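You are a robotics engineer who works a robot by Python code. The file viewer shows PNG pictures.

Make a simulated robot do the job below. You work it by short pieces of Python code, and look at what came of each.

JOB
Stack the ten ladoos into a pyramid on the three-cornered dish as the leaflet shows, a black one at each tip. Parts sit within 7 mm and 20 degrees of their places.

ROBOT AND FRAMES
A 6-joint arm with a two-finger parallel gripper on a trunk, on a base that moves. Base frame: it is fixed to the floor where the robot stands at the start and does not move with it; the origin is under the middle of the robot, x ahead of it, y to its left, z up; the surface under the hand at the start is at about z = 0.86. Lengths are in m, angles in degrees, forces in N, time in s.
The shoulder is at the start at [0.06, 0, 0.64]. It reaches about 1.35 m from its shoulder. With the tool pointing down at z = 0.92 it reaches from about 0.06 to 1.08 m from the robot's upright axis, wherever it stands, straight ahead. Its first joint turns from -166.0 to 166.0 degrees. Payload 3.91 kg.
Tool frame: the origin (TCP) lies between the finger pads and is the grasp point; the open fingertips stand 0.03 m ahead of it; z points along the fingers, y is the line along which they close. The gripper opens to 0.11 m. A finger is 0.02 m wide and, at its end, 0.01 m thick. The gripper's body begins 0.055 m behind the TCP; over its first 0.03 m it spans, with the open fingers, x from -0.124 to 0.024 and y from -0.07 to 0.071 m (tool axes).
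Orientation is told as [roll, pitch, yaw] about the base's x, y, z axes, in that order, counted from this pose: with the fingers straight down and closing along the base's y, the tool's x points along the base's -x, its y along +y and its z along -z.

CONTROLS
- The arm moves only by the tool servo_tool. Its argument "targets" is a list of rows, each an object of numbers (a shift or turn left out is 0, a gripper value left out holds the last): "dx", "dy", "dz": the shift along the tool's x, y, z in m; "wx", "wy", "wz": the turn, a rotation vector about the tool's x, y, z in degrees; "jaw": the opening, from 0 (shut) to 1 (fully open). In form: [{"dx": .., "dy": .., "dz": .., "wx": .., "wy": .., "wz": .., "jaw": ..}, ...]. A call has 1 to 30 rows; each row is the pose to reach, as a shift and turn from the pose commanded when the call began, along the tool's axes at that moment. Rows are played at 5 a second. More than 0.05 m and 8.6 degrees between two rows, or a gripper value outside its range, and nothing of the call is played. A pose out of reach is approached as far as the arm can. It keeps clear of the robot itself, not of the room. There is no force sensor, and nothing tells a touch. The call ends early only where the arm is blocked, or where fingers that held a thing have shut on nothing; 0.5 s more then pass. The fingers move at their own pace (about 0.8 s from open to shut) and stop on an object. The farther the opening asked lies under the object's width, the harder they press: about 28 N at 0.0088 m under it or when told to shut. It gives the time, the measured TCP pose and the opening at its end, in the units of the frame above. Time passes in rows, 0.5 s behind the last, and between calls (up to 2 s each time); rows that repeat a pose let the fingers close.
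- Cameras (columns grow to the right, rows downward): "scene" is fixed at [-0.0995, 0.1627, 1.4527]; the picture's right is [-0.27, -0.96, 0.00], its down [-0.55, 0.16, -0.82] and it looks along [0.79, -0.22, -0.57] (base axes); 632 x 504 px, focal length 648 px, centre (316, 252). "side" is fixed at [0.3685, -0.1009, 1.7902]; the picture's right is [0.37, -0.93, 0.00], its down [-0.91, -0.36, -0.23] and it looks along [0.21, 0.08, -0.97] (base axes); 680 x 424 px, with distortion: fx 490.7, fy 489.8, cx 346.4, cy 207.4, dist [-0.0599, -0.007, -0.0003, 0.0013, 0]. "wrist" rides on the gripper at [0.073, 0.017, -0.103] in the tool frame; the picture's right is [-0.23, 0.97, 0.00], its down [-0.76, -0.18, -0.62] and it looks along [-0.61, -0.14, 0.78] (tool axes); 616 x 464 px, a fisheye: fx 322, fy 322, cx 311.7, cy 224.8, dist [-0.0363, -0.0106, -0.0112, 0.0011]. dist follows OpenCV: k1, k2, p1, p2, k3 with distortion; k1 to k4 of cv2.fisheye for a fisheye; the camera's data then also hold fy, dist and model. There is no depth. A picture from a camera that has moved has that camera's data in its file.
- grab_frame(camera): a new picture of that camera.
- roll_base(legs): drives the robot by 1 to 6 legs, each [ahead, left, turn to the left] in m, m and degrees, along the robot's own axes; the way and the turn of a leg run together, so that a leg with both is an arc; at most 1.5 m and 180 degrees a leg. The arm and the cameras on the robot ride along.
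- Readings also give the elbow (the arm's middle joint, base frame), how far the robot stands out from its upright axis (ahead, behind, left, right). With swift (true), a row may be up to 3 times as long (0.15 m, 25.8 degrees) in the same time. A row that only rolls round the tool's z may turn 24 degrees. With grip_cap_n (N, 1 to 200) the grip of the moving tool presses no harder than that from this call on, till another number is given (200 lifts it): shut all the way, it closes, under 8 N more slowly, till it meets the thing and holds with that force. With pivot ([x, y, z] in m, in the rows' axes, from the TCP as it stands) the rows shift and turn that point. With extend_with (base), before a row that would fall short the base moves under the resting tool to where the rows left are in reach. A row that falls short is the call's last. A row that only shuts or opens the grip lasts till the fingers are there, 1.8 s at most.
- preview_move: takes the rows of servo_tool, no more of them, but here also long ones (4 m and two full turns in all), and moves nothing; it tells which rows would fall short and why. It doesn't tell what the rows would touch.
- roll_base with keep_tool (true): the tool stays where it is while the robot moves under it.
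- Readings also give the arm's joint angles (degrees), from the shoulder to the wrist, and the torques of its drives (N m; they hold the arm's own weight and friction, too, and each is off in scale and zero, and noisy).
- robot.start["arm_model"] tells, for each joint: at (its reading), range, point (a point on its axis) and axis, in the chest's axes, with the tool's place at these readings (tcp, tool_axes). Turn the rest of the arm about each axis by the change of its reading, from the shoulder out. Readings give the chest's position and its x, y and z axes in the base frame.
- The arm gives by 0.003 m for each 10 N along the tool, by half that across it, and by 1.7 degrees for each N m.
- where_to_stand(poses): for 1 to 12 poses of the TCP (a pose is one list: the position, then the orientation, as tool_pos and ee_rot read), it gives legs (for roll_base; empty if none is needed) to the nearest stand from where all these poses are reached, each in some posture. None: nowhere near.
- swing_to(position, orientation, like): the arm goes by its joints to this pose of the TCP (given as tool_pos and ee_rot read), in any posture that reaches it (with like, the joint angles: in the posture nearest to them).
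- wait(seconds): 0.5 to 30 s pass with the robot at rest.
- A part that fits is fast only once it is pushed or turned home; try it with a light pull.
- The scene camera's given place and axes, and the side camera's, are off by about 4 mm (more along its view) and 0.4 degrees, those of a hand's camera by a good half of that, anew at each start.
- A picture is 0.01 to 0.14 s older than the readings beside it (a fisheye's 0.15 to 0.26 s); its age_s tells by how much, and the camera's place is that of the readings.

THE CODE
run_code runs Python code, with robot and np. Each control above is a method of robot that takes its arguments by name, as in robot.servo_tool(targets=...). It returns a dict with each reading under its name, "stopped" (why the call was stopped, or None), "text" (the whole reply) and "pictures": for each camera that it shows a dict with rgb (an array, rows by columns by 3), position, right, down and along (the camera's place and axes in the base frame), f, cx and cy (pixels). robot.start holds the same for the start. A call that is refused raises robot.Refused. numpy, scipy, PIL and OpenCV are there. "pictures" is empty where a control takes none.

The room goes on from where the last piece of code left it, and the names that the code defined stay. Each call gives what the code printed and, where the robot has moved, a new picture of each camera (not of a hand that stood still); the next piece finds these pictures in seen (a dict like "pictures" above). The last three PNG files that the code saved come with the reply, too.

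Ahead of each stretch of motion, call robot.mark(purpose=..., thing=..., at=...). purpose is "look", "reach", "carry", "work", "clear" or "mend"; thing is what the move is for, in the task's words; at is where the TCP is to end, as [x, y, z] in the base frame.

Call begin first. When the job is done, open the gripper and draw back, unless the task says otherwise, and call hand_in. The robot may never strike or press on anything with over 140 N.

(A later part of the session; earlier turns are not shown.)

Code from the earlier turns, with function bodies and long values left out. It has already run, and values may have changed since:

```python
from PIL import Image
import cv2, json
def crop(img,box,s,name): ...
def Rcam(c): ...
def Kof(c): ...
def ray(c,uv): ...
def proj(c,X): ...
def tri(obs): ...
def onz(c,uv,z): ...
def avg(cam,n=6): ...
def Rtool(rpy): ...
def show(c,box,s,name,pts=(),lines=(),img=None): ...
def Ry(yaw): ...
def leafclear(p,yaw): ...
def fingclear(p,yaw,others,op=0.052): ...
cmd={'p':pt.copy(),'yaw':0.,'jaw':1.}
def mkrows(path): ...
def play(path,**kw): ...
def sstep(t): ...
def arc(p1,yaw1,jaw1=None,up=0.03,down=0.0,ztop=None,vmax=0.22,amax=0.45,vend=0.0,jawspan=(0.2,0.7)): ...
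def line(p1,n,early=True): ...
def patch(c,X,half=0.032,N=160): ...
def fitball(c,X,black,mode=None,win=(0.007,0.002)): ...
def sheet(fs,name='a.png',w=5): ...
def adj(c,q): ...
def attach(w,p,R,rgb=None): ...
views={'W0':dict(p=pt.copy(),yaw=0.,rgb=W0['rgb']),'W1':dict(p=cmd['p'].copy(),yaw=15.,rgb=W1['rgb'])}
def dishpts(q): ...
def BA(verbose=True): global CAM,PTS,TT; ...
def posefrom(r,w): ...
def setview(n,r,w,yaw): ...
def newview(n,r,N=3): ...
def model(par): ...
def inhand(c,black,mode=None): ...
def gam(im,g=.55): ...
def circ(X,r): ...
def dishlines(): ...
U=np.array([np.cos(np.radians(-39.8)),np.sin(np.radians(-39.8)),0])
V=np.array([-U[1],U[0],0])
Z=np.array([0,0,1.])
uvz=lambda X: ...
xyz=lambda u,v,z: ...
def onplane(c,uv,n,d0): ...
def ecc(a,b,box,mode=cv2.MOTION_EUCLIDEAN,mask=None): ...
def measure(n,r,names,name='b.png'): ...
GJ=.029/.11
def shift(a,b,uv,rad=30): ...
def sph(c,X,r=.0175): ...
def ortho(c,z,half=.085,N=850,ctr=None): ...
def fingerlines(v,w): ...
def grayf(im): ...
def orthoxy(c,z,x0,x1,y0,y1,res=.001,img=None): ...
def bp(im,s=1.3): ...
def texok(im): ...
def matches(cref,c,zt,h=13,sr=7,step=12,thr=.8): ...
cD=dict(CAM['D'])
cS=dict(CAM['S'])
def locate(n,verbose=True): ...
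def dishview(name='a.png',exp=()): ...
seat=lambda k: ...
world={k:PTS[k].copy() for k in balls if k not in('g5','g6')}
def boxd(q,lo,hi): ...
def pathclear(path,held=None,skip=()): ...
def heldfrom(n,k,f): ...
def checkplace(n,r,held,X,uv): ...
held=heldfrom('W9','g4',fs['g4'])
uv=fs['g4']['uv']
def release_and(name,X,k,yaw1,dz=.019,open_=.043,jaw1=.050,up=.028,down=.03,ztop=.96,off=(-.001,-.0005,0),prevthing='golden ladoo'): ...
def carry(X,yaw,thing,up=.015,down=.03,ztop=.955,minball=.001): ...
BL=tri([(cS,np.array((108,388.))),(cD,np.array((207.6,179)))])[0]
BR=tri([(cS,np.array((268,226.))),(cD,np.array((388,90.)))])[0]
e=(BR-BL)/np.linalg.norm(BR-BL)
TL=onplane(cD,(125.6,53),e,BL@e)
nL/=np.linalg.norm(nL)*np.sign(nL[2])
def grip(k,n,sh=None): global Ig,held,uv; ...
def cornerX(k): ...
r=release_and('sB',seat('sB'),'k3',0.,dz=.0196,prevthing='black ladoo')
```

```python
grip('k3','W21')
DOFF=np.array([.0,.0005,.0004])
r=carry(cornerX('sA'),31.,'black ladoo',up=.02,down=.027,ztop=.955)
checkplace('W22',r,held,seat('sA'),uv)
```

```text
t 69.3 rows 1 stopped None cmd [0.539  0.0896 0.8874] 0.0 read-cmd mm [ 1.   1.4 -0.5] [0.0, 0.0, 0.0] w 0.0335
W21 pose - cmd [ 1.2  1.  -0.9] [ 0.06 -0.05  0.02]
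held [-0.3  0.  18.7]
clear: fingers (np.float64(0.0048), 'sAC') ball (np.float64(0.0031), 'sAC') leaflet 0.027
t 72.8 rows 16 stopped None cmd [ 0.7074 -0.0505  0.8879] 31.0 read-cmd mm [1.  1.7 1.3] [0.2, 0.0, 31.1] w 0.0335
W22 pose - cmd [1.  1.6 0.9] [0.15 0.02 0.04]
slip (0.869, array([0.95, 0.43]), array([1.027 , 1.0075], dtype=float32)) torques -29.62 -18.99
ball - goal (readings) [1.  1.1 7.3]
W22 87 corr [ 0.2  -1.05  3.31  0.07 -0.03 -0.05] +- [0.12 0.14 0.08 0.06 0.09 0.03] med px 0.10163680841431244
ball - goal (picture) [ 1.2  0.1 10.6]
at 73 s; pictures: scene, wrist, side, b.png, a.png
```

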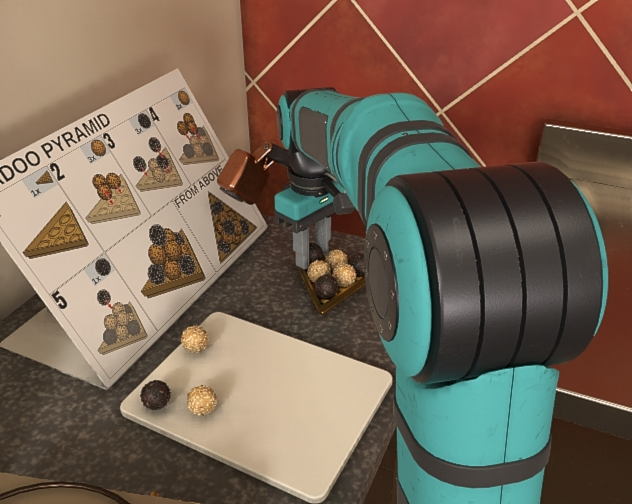

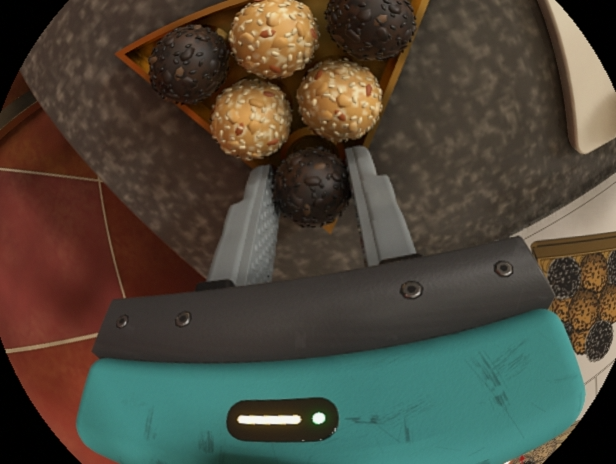

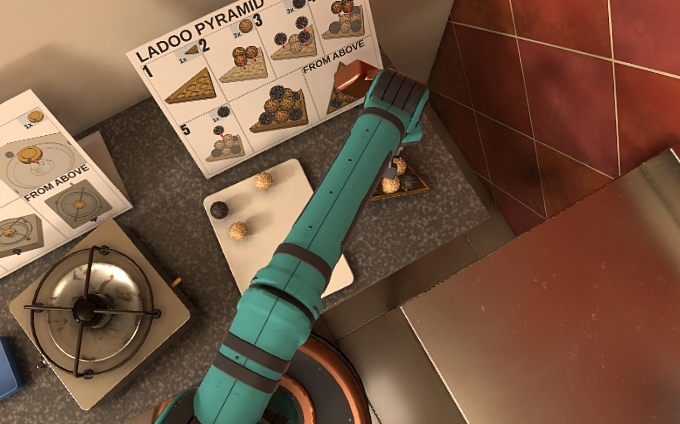

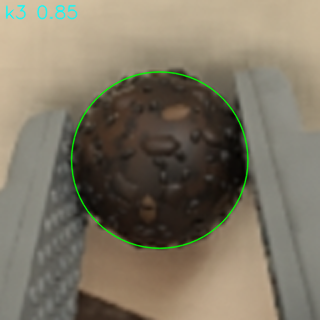

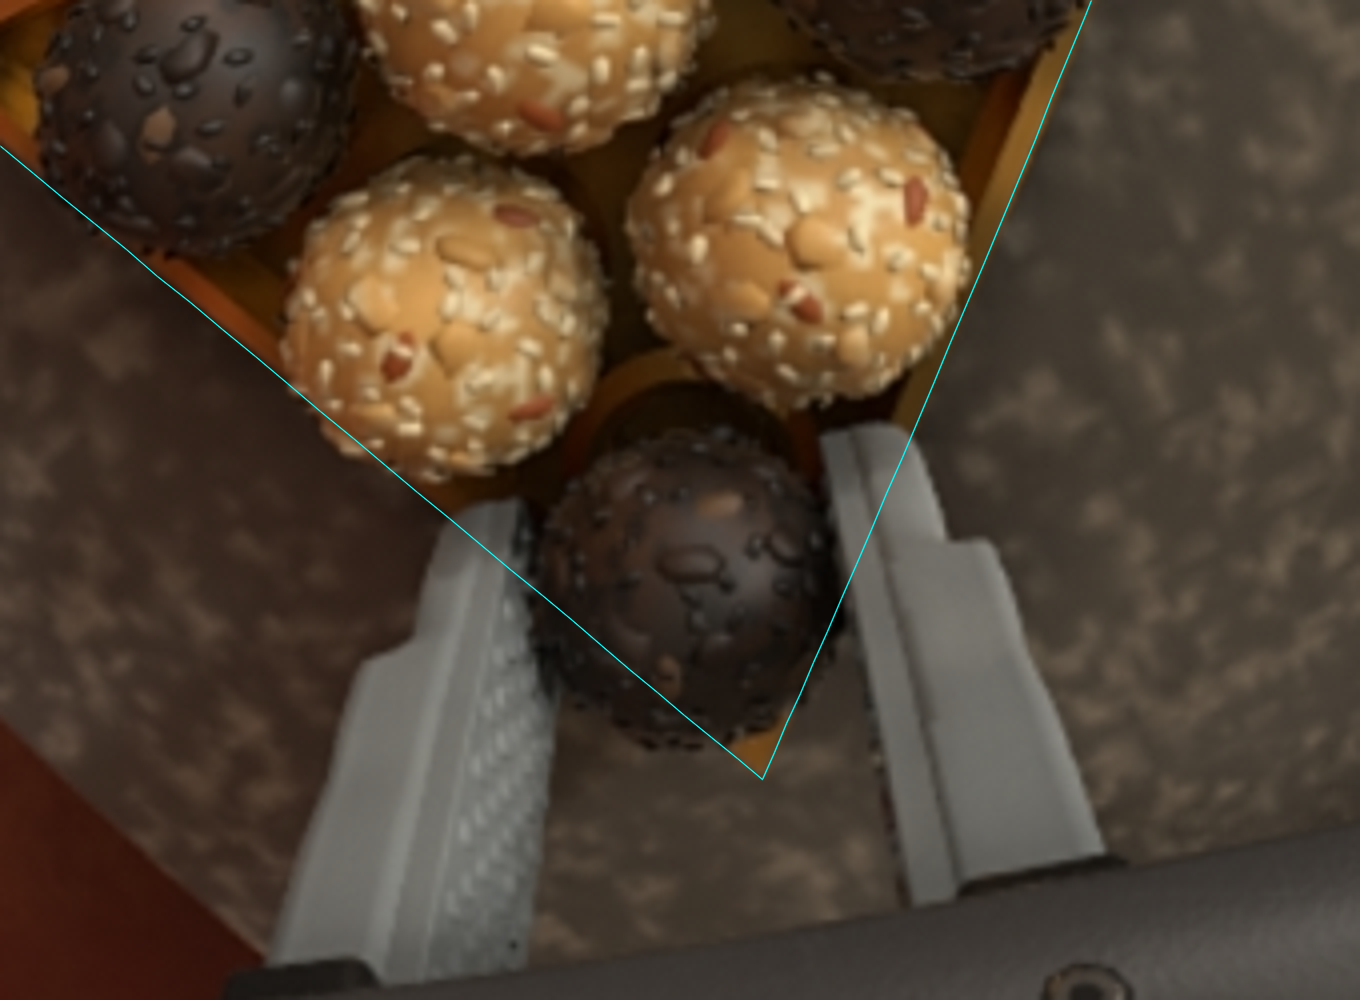

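```python
r=release_and('sA',seat('sA'),'g2',28.,dz=.0205,prevthing='black ladoo')
c,fs=measure('W23',r,['g2'])
_=dishview(exp=[X for k,X in world.items() if k[0] in'su'])
```

```text
clear: fingers (np.float64(0.0036), 'sA') ball (1,) leaflet 0.028
t 73.3 rows 1 stopped None cmd [ 0.7074 -0.0505  0.8879] 31.0 read-cmd mm [0.9 2.  1.3] [0.1, 0.0, 31.1] w 0.0426
t 77.1 rows 17 stopped None cmd [0.4531 0.1547 0.8883] 28.0 read-cmd mm [0.7 0.  1.2] [-0.1, -0.1, 27.8] w 0.0496
W23 pose - cmd [0.  0.  1.3] [ 0.02 -0.14 -0.09]
g2 d mm [-1.2 -0.4  0. ] in tool [ 0.2  0.2 21.8] r 17.16
at 77 s; pictures: scene, wrist, side, b.png, a.png
```

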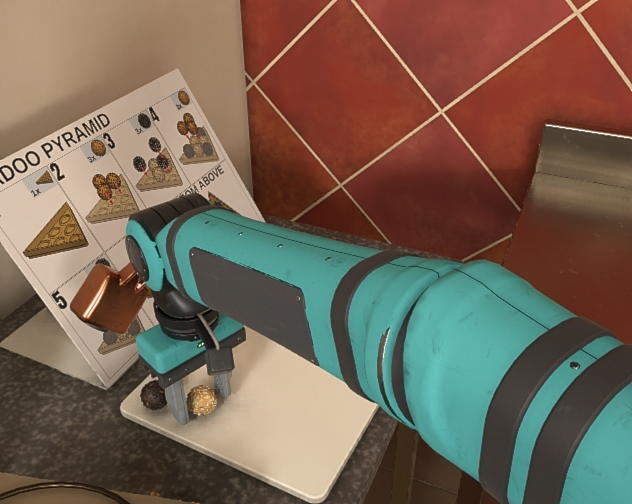

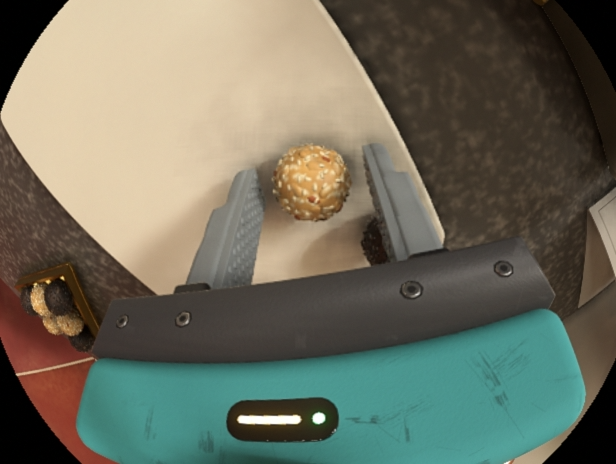

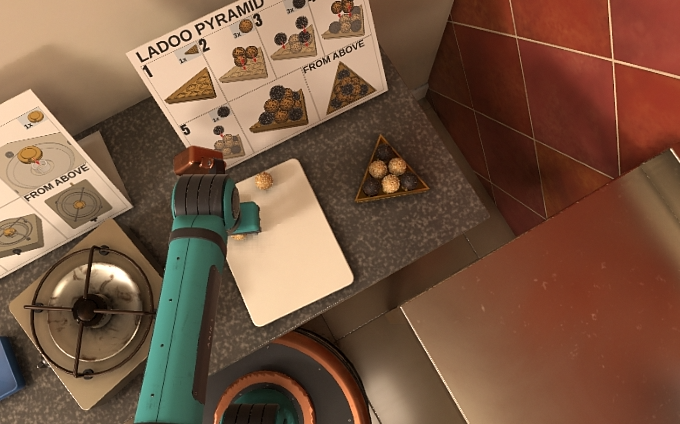

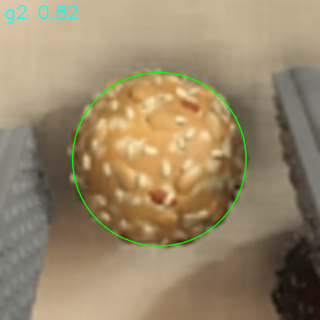

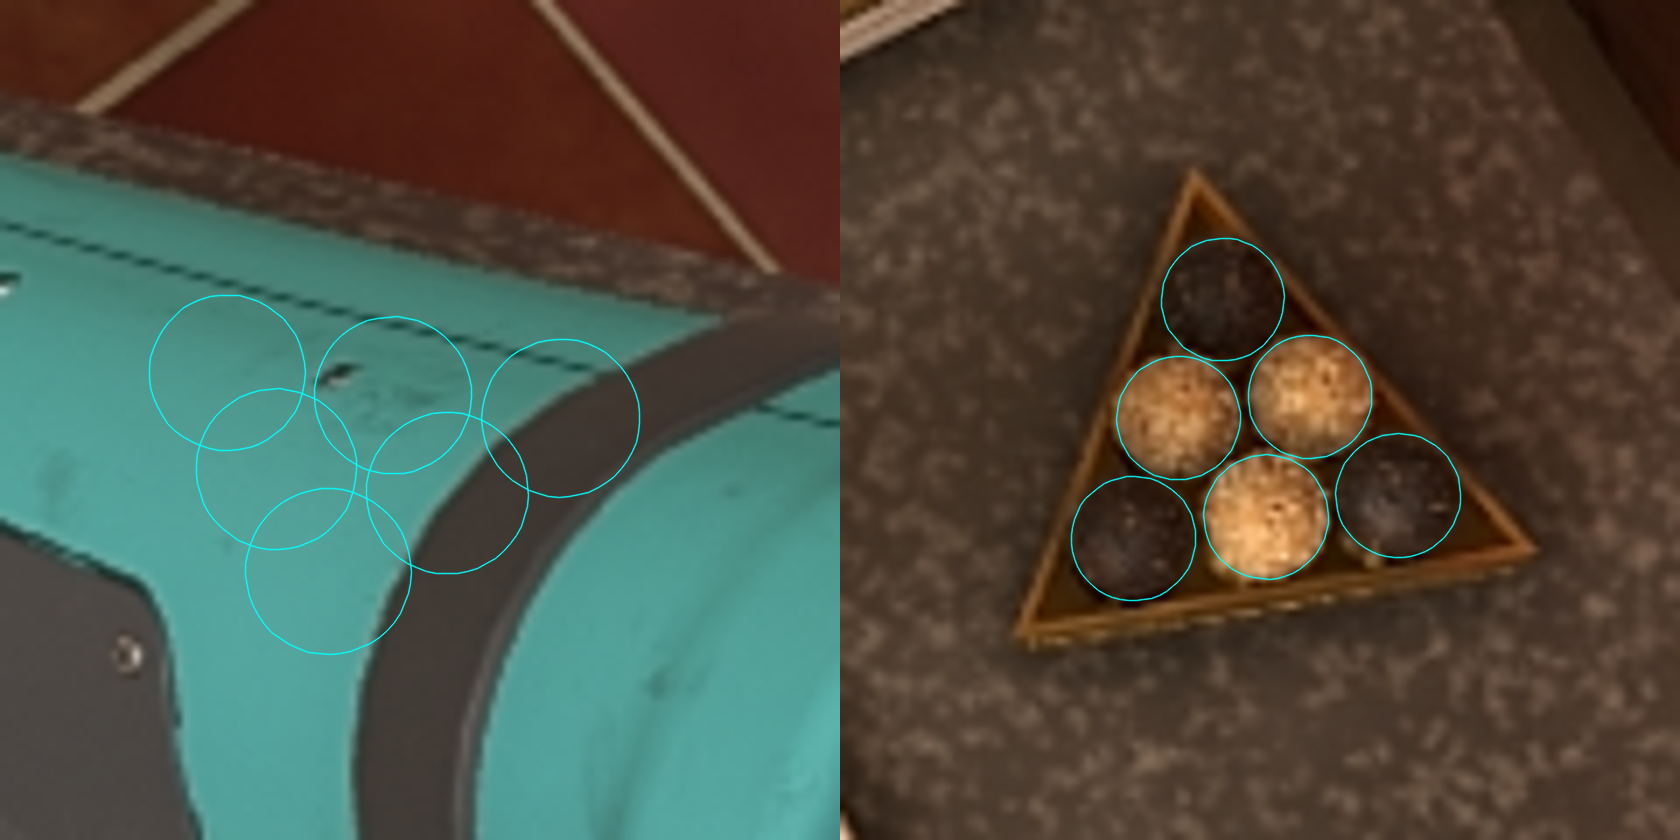

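```python
HL=.0268
UP={'uA':(seat('sA')+seat('sAB')+seat('sAC'))/3+[0,0,HL],'uB':(seat('sB')+seat('sAB')+seat('sBC'))/3+[0,0,HL],'uC':(seat('sC')+seat('sBC')+seat('sAC'))/3+[0,0,HL]}
UP['utop']=(UP['uA']+UP['uB']+UP['uC'])/3+[0,0,HL]
def upX(k): X=UP[k].copy();X[2]=max(X[2]+.0007,X[2]-HL+.0175+.0016+.03-held[2]);return X
grip('g2','W24',[0,0,-.0006])
DOFF=np.array([.0004,.0005,.0004])
r=carry(upX('uA'),31.,'golden ladoo',up=.025,down=.02,ztop=.97,minball=0)
checkplace('W25',r,held,UP['uA'],uv)
```

```text
t 77.8 rows 2 stopped None cmd [0.4531 0.1547 0.8877] 28.0 read-cmd mm [0.5 0.  1.5] [0.0, 0.0, 28.0] w 0.0337
W24 pose - cmd [-0.2  0.   1.5] [ 0.03 -0.06 -0.01]
held [-0.7  0.  21.4]
clear: fingers (np.float64(0.0012), 'sAB') ball (np.float64(-0.0003), 'sAC') leaflet 0.036
Traceback (most recent call last):
  File "code38", line 8, in <module>
    r=carry(upX('uA'),31.,'golden ladoo',up=.025,down=.02,ztop=.97,minball=0)
  File "code30", line 13, in carry
    a,b,l=pathclear(path,held);assert a>.001 and b>minball and l>.012
                                      ^^^^^^^^^^^^^^^^^^^^^^^^^^^^^^^
AssertionError
at 78 s; pictures: scene, wrist, side, b.png
```

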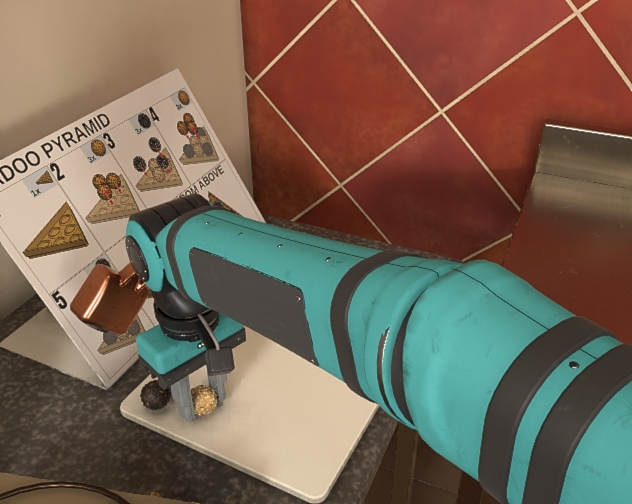

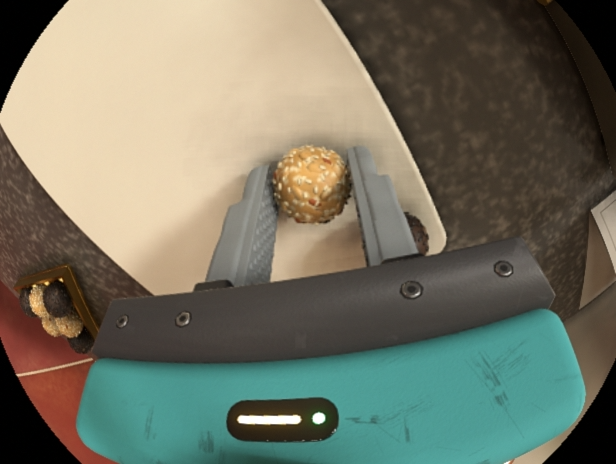

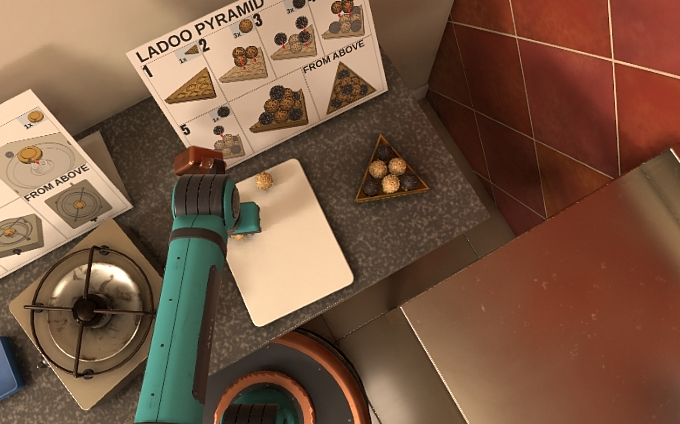

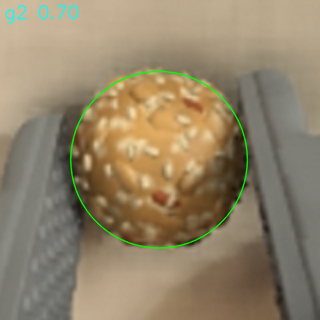

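```python
r=carry(upX('uA')+[0,0,.0005],31.,'golden ladoo',up=.025,down=.02,ztop=.97,minball=-.0005)
checkplace('W25',r,held,UP['uA'],uv)
```

```text
clear: fingers (np.float64(0.0017), 'sAB') ball (np.float64(0.0001), 'sAC') leaflet 0.036
t 82.0 rows 19 stopped None cmd [ 0.6879 -0.0621  0.912 ] 31.0 read-cmd mm [1.2 0.4 1. ] [0.2, 0.1, 30.7] w 0.0337
W25 pose - cmd [0.5 0.5 0.5] [ 0.1   0.13 -0.21]
slip (0.983, array([-0.01,  0.11]), array([0.9991, 0.9975], dtype=float32)) torques -28.35 -19.75
ball - goal (readings) [0.1 0.1 1.5]
W25 102 corr [-0.11 -1.26  1.28  0.09 -0.01 -0.02] +- [0.13 0.16 0.08 0.06 0.08 0.03] med px 0.06844307519241966
ball - goal (picture) [-0.  -1.2  2.8]
at 82 s; pictures: scene, wrist, side, a.png
```

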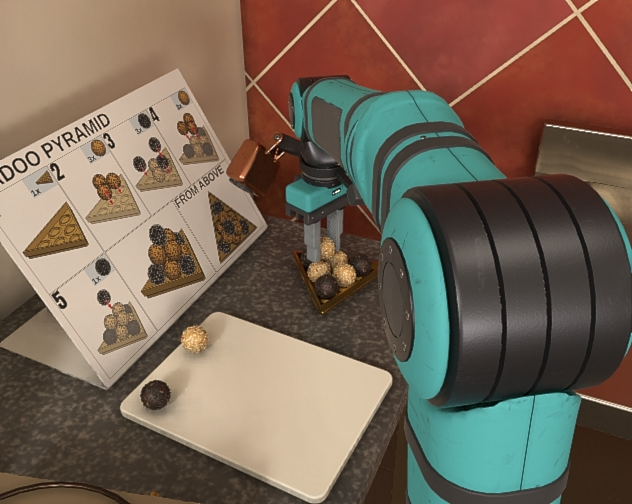

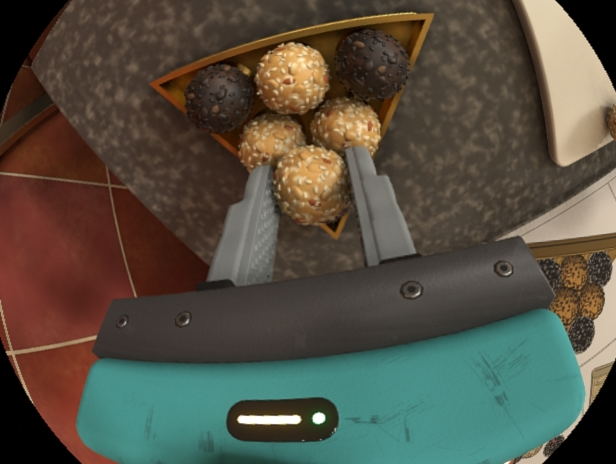

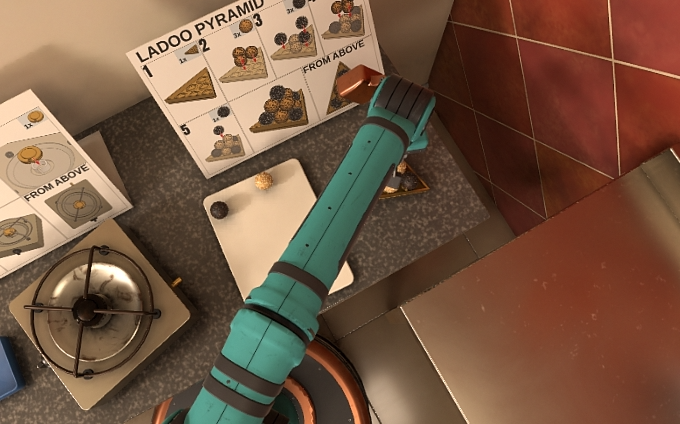

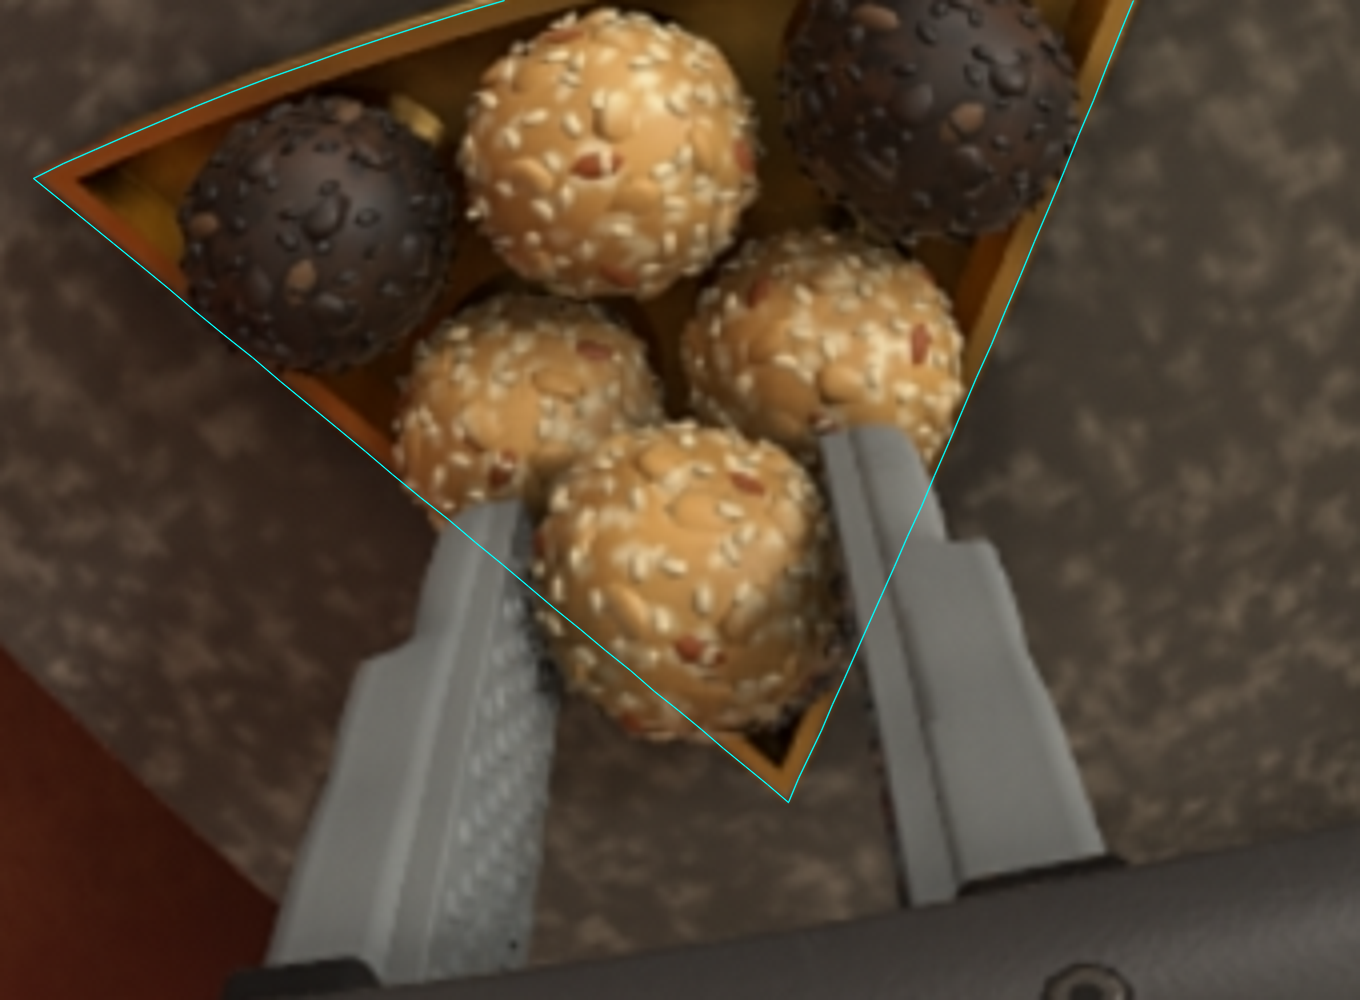

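```python
def release_and(name,X,k,yaw1,dz=.019,open_=.043,jaw1=.050,up=.028,down=.03,ztop=.96,off=(-.001,-.0005,0),prevthing='golden ladoo'):
    world[name]=X;p1=PTS[k]+off+np.array([0,0,dz])
    j=cmd['jaw'];cmd['jaw']=open_/.11;path=arc(p1,yaw1,jaw1/.11,up=up,down=down,ztop=ztop);a,b,l=pathclear(path);cmd['jaw']=j;assert a>.001 and l>.012
    robot.mark(purpose='clear',thing=prevthing,at=cmd['p'].tolist());play([(cmd['p'],cmd['yaw'],open_/.11)])
    robot.mark(purpose='reach',thing='black ladoo' if k[0]=='k' else 'golden ladoo',at=p1.tolist())
    return play(path)
r=release_and('uA',UP['uA'],'g1',-62.,dz=.020,ztop=.975)
c,fs=measure('W26',r,['g1','k2'])
_=dishview(exp=[X for k,X in world.items() if k[0] in'su'])
```

```text
clear: fingers (np.float64(0.0031), 'sAB') ball (1,) leaflet 0.033
t 82.6 rows 1 stopped None cmd [ 0.6879 -0.0621  0.912 ] 31.0 read-cmd mm [ 1.1 -0.4  0.8] [0.3, 0.0, 31.2] w 0.0422
t 86.8 rows 19 stopped None cmd [0.5628 0.1503 0.8878] -62.0 read-cmd mm [0.2 1.5 0.6] [0.0, 0.2, -62.0] w 0.0495
W26 pose - cmd [0.4 1.2 0. ] [0.08 0.08 0.06]
g1 d mm [-0.8  0.7  0. ] in tool [ 0.1 -0.1 20. ] r 17.14
k2 d mm [1.7 0.1 0. ] in tool [ 89.  -48.1  20.2] r 17.3
at 87 s; pictures: scene, wrist, side, b.png, a.png
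```

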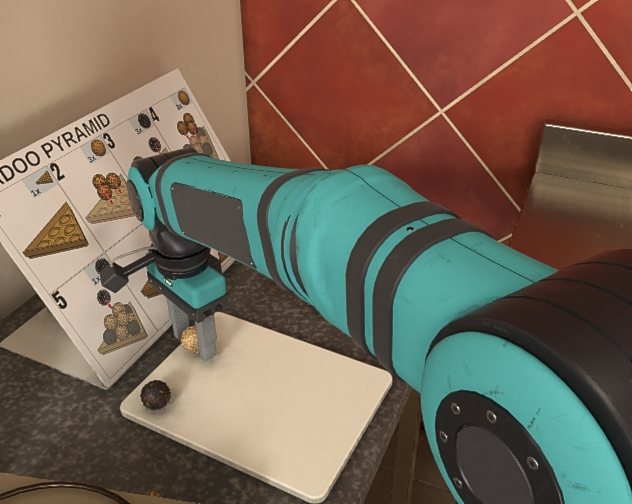

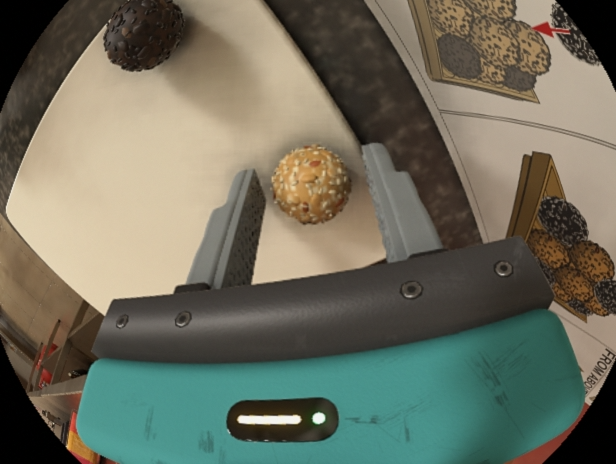

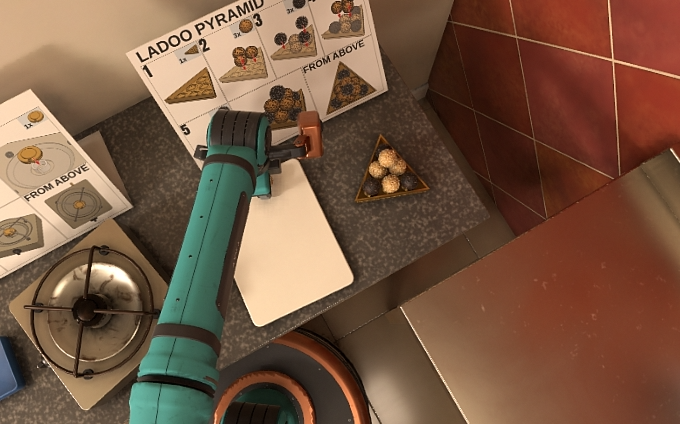

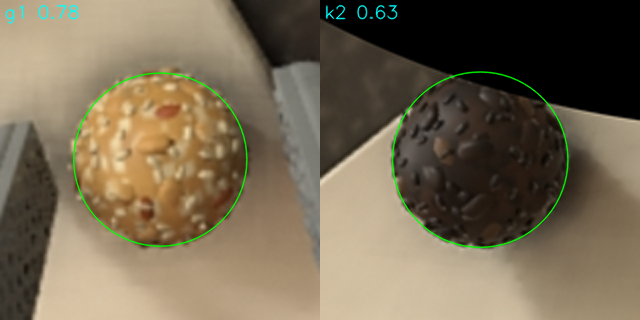

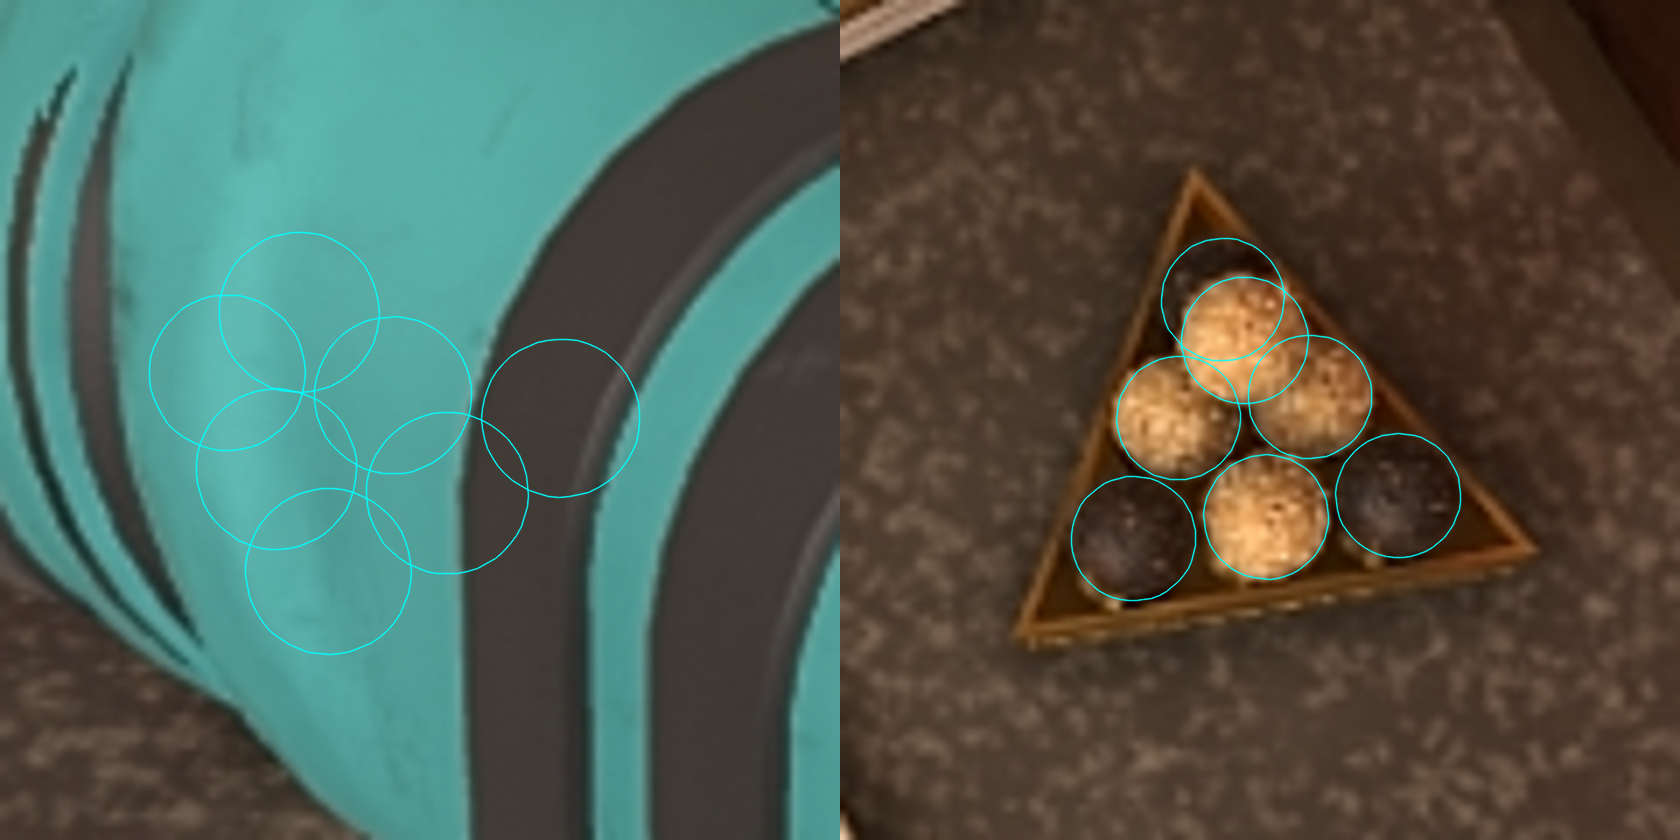

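```python
grip('g1','W27')
DOFF=np.array([.0008,.0009,.0006])
r=carry(upX('uC')+[0,0,.0002],-89.,'golden ladoo',up=.025,down=.032,ztop=.99,minball=-.0005)
checkplace('W28',r,held,UP['uC'],uv)
```

```text
t 87.3 rows 1 stopped None cmd [0.5628 0.1503 0.8878] -62.0 read-cmd mm [-0.1  1.1  0.3] [-0.1, 0.2, -62.0] w 0.0337
W27 pose - cmd [ 0.   0.8 -0.3] [0.05 0.14 0.06]
held [-0.7  0.  19.7]
clear: fingers (np.float64(0.0012), 'sAC') ball (np.float64(0.0008), 'sC') leaflet 0.033
t 91.3 rows 18 stopped None cmd [ 0.6698 -0.0947  0.9115] -89.0 read-cmd mm [ 1.3 -0.5  0.9] [-0.1, 0.1, -88.9] w 0.0337
W28 pose - cmd [ 1.3 -0.2  0.8] [0.04 0.09 0.05]
slip (0.935, array([0.17, 0.3 ]), array([0.9998, 0.9997], dtype=float32)) torques -26.82 -20.69
ball - goal (readings) [ 0.4 -1.1  3. ]
W28 94 corr [ 0.2   1.05  1.36 -0.11 -0.    0.08] +- [0.19 0.14 0.08 0.09 0.07 0.03] med px 0.1026615448382131
ball - goal (picture) [ 0.6 -0.1  4.4]
at 91 s; pictures: scene, wrist, side, b.png, a.png
```

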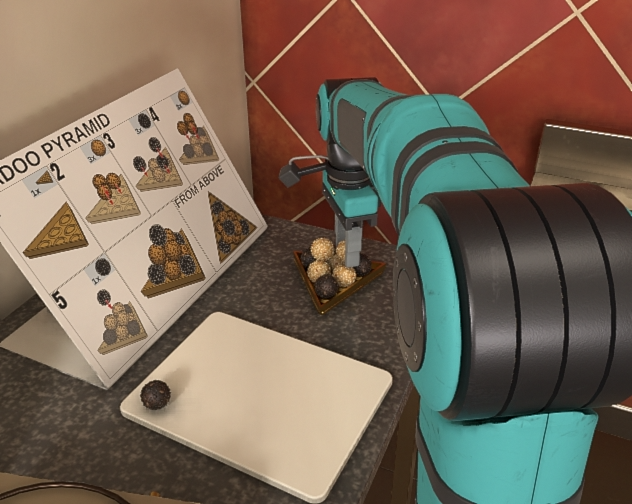

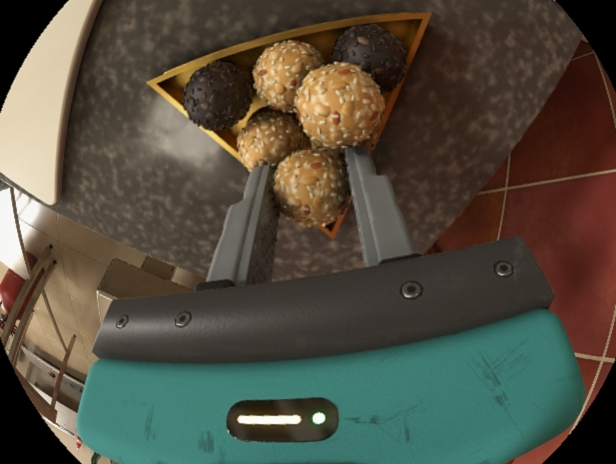

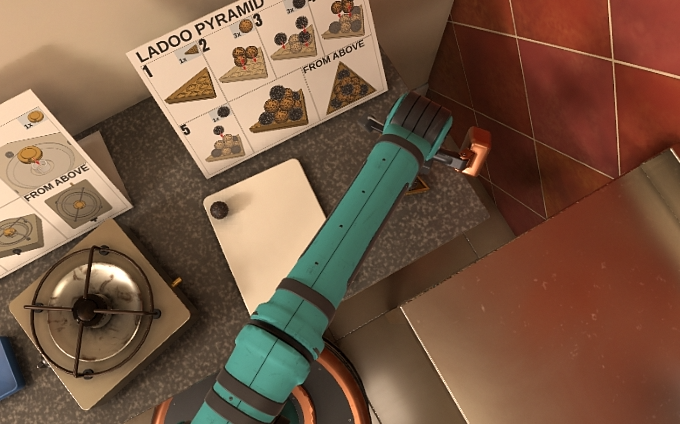

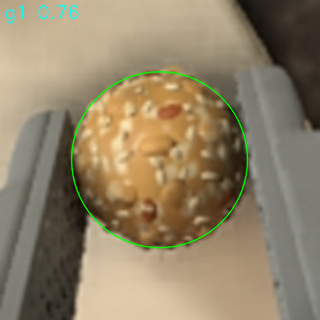

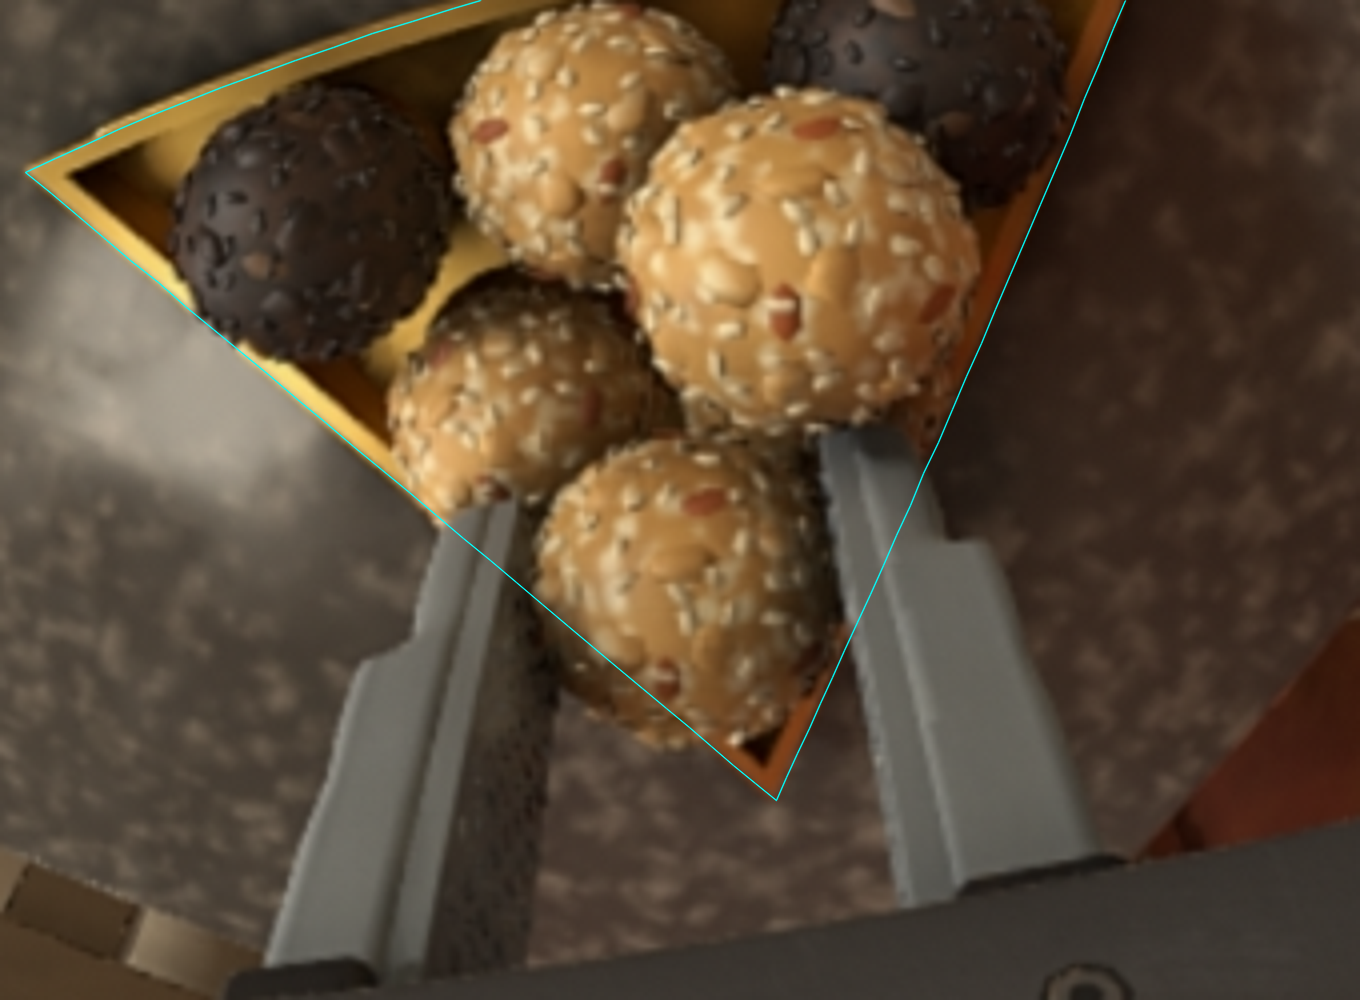

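```python
world['uC']=UP['uC']
robot.mark(purpose='clear',thing='golden ladoo',at=cmd['p'].tolist());play([(cmd['p'],cmd['yaw'],.043/.11)])
tg=np.array([.24,-.36,1.17])
path=arc(tg,-178.,.05/.11,up=.032,ztop=1.12)
print(pathclear(path),len(path));pv=robot.preview_move(targets=mkrows(path));print(pv['text']);assert 'every row' in pv['text']
robot.mark(purpose='mend',thing='look at the floor behind the base, to fetch the fallen ladoo',at=tg.tolist())
r=play(path);print(r['text'])
cB=newview('WB',r,5)
grid=[np.array([xyz(u,v,0) for v in np.linspace(-.8,.8,30)]) for u in(-1.5,-1,-.5,0)]+[np.array([xyz(u,v,0) for u in np.linspace(-1.5,.3,30)]) for v in(-.6,-.2,.2)]
show(cB,(0,0,616,464),2,'b.png',[],grid+[circ(xyz(-.70,-.21,0),.305)],img=gam(cB['rgb'],.7))
_=dishview(exp=[X for k,X in world.items() if k[0] in'su'])
```

```text
t 92.1 rows 1 stopped None cmd [ 0.6698 -0.0947  0.9115] -89.0 read-cmd mm [ 1.2 -0.6  1.2] [-0.2, 0.1, -88.9] w 0.0426
clear: fingers (np.float64(0.0026), 'sAC') ball (1,) leaflet 0.143
(np.float64(0.0026), 1, np.float64(0.1429089931244995)) 18
every row is in reach
t 96.6 rows 18 stopped None cmd [ 0.24 -0.36  1.17] -178.0 read-cmd mm [ 1.7 -0.5  1.3] [-0.2, -0.2, -178.0] w 0.0495
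clock: 96.6
tool_pos: [0.2417, -0.3605, 1.1713]
ee_rot: [-0.2, -0.2, -178.0]
width: 0.0495
joint angles: [63.5, -16.5, 0.0, 94.9, 0.0, 101.8, 114.5]
joint torques: [-3.19, -7.52, 1.03, -18.46, -0.05, 0.2, 0.28]
elbow: [0.0048, 0.1134, 1.2207]
joints allow a turn about the tool's z of: [50.0, -280.0]
robot x, y, heading: [-0.0031, 0.0007, -0.1]
stands out: [0.342, 0.305, 0.305, 0.452]
chest position: [0.0613, 0.0004, 0.6405]
chest axes: [[1.0, 0.0, -0.0012], [0.0, 1.0, 0.0006], [0.0012, -0.0006, 1.0]]
WB pose - cmd [ 1.4 -0.5  0.7] [0.14 0.14 0.04]
at 97 s; pictures: scene, wrist, side, b.png, a.png
```

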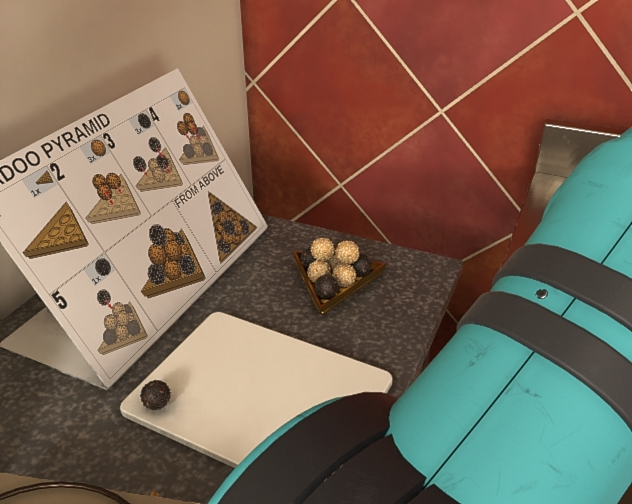

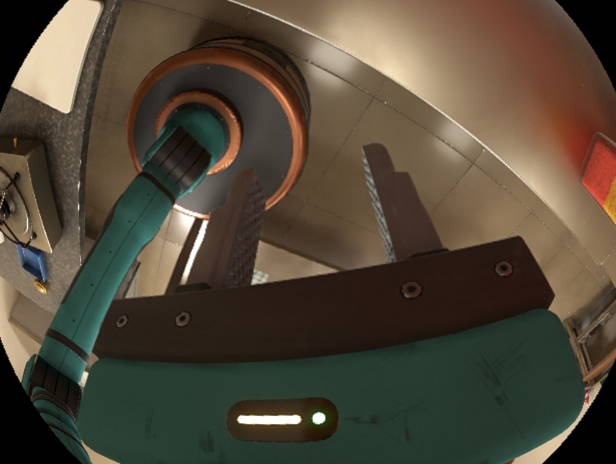

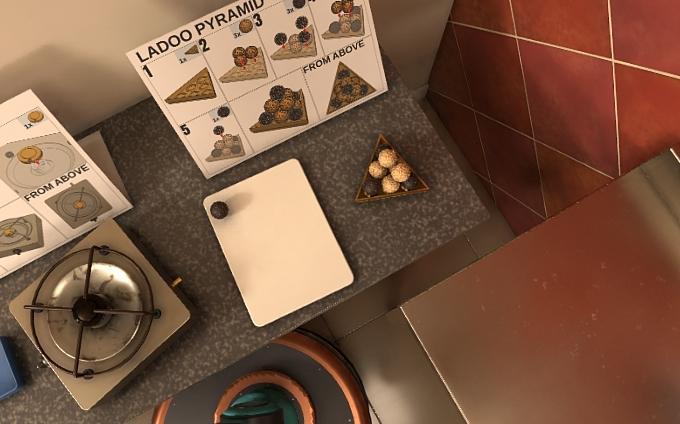

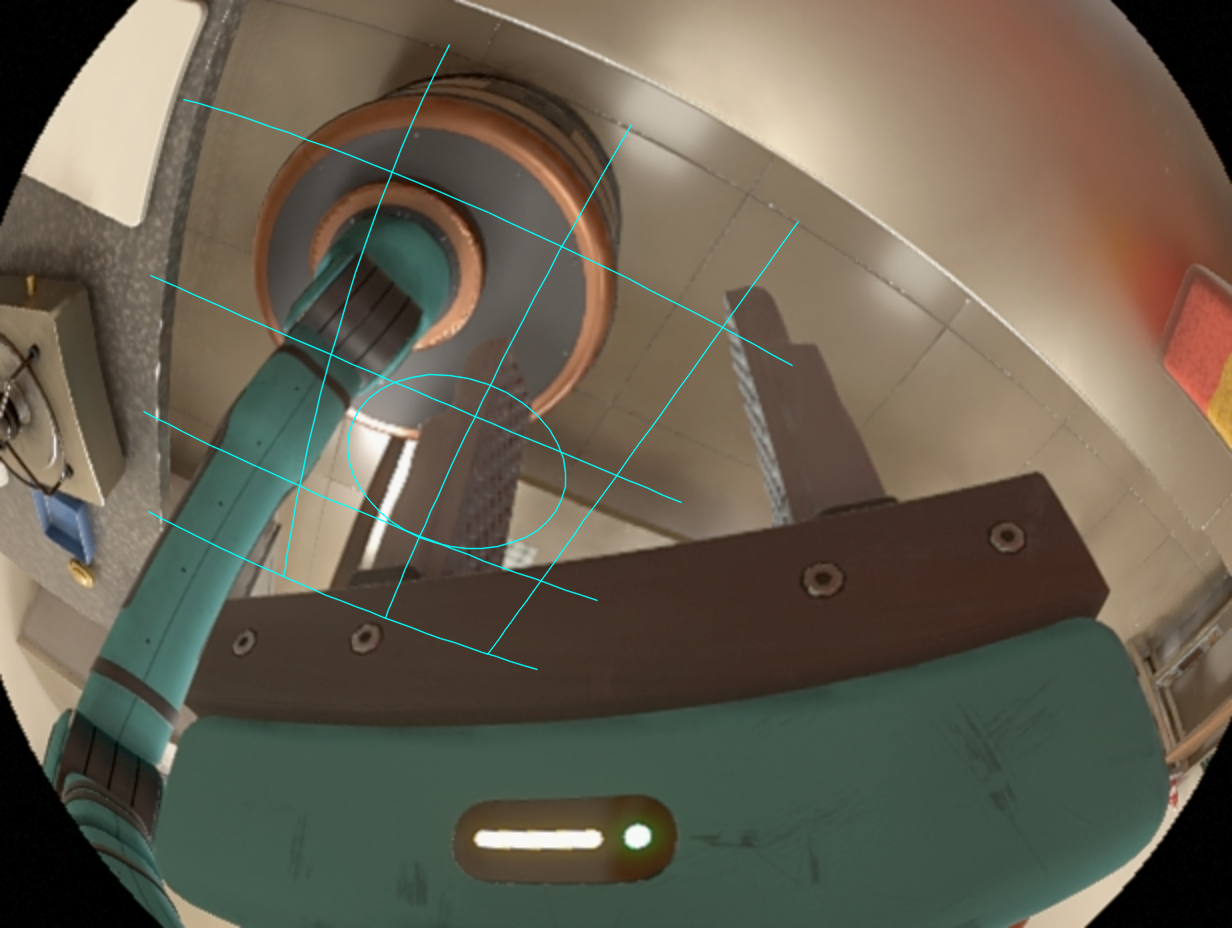

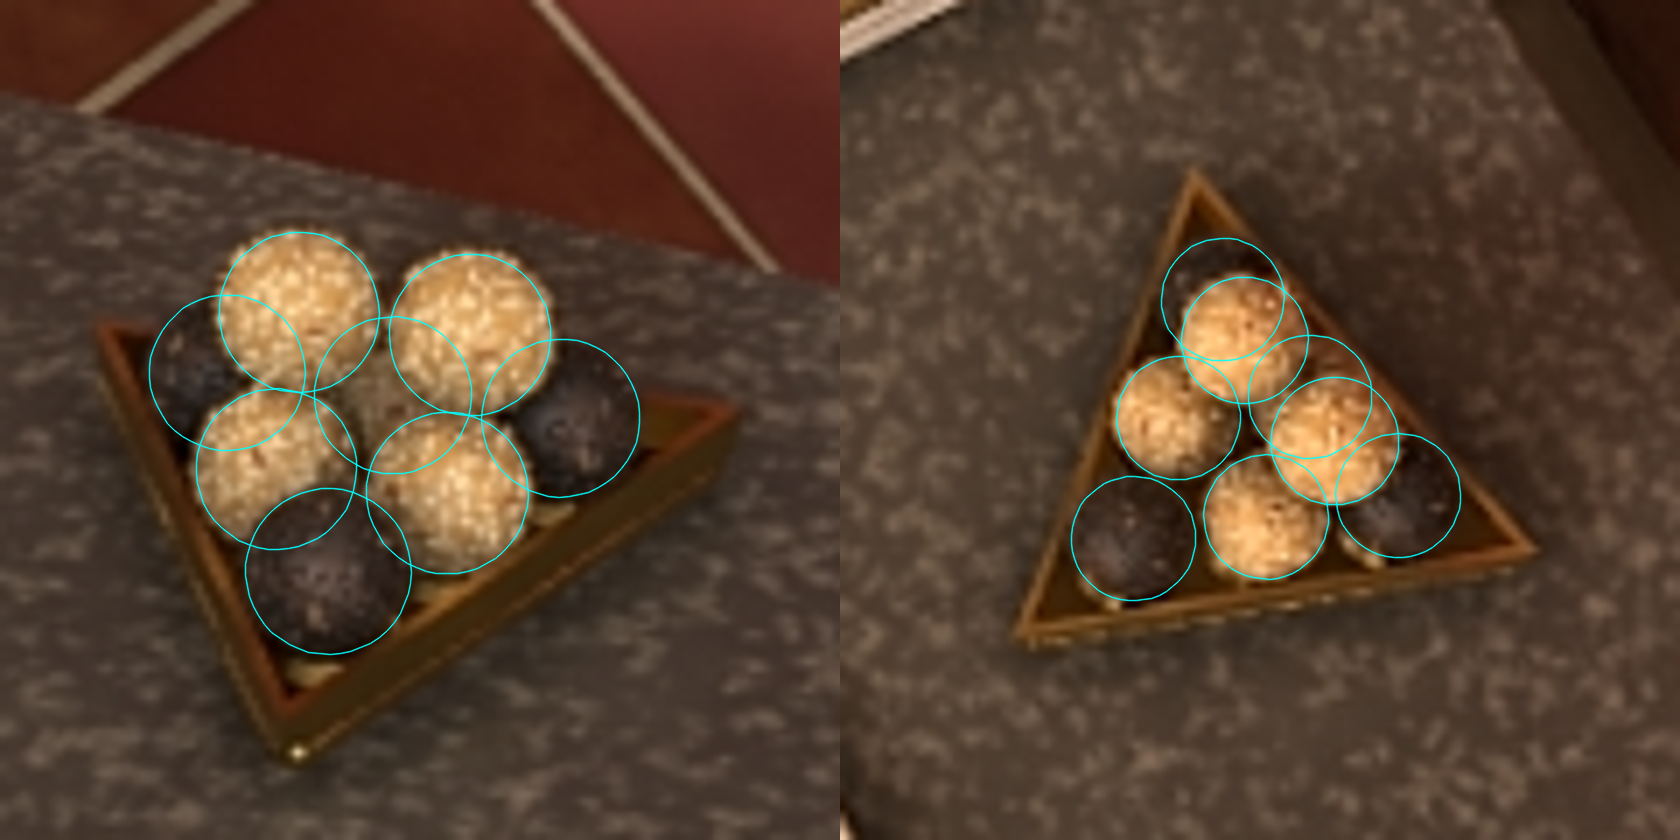

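```python
cB=newview('WB',r,10)
crop(gam(cB['rgb'],.6),(60,150,400,330),5,'a.png')
for n,uv_ in [('kick',(262,238)),('kick',(350,269)),('side',(196,219)),('side',(166,293)),('x',(141,262))]:print(n,uvz(onz(cB,uv_,0)))
def floormap(c,z=0,u0=-1.6,u1=1.2,v0=-2.2,v1=.9,res=.004):
    us=np.arange(u0,u1,res);vs=np.arange(v1,v0,-res);X=us[None,:,None]*U+vs[:,None,None]*V+z*Z
    uv_=proj(c,X.reshape(-1,3)).reshape(len(vs),len(us),2)-.5
    d=X-c['position'];bad=(d@c['along'])/np.linalg.norm(d,axis=2)<.45;uv_[bad]=-10
    im=cv2.remap(gam(c['rgb'],.7),uv_[...,0].astype(np.float32),uv_[...,1].astype(np.float32),cv2.INTER_CUBIC)
    for u in np.arange(-1.5,1.2,.5):cv2.line(im,(int((u-u0)/res),0),(int((u-u0)/res),len(vs)),(0,160,160),1);cv2.putText(im,f'{u:.1f}',(int((u-u0)/res),12),0,.4,(0,255,255))
    for v in np.arange(-2,.9,.5):cv2.line(im,(0,int((v1-v)/res)),(len(us),int((v1-v)/res)),(0,160,160),1);cv2.putText(im,f'{v:.1f}',(0,int((v1-v)/res)),0,.4,(0,255,255))
    return im
cv=lambda n:attach(CAM['H'],views[n]['p'],views[n]['R'],views[n]['rgb'])
Image.fromarray(np.hstack([floormap(cB),floormap(cv('W11'))])).save('b.png')
crop(gam(np.hstack([views[n]['rgb'][140:464,0:180] for n in('W11','W14','W16')]),.7),(0,0,540,324),3,'c.png')
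```

```text
WB pose - cmd [ 1.4 -0.5  0.7] [0.14 0.14 0.04]
kick [-0.622 -0.388  0.   ]
kick [-0.596 -0.927  0.   ]
side [-0.675 -0.024  0.   ]
side [-1.433  0.016  0.   ]
x [-1.211  0.234  0.   ]
at 97 s; pictures: a.png, b.png, c.png
```

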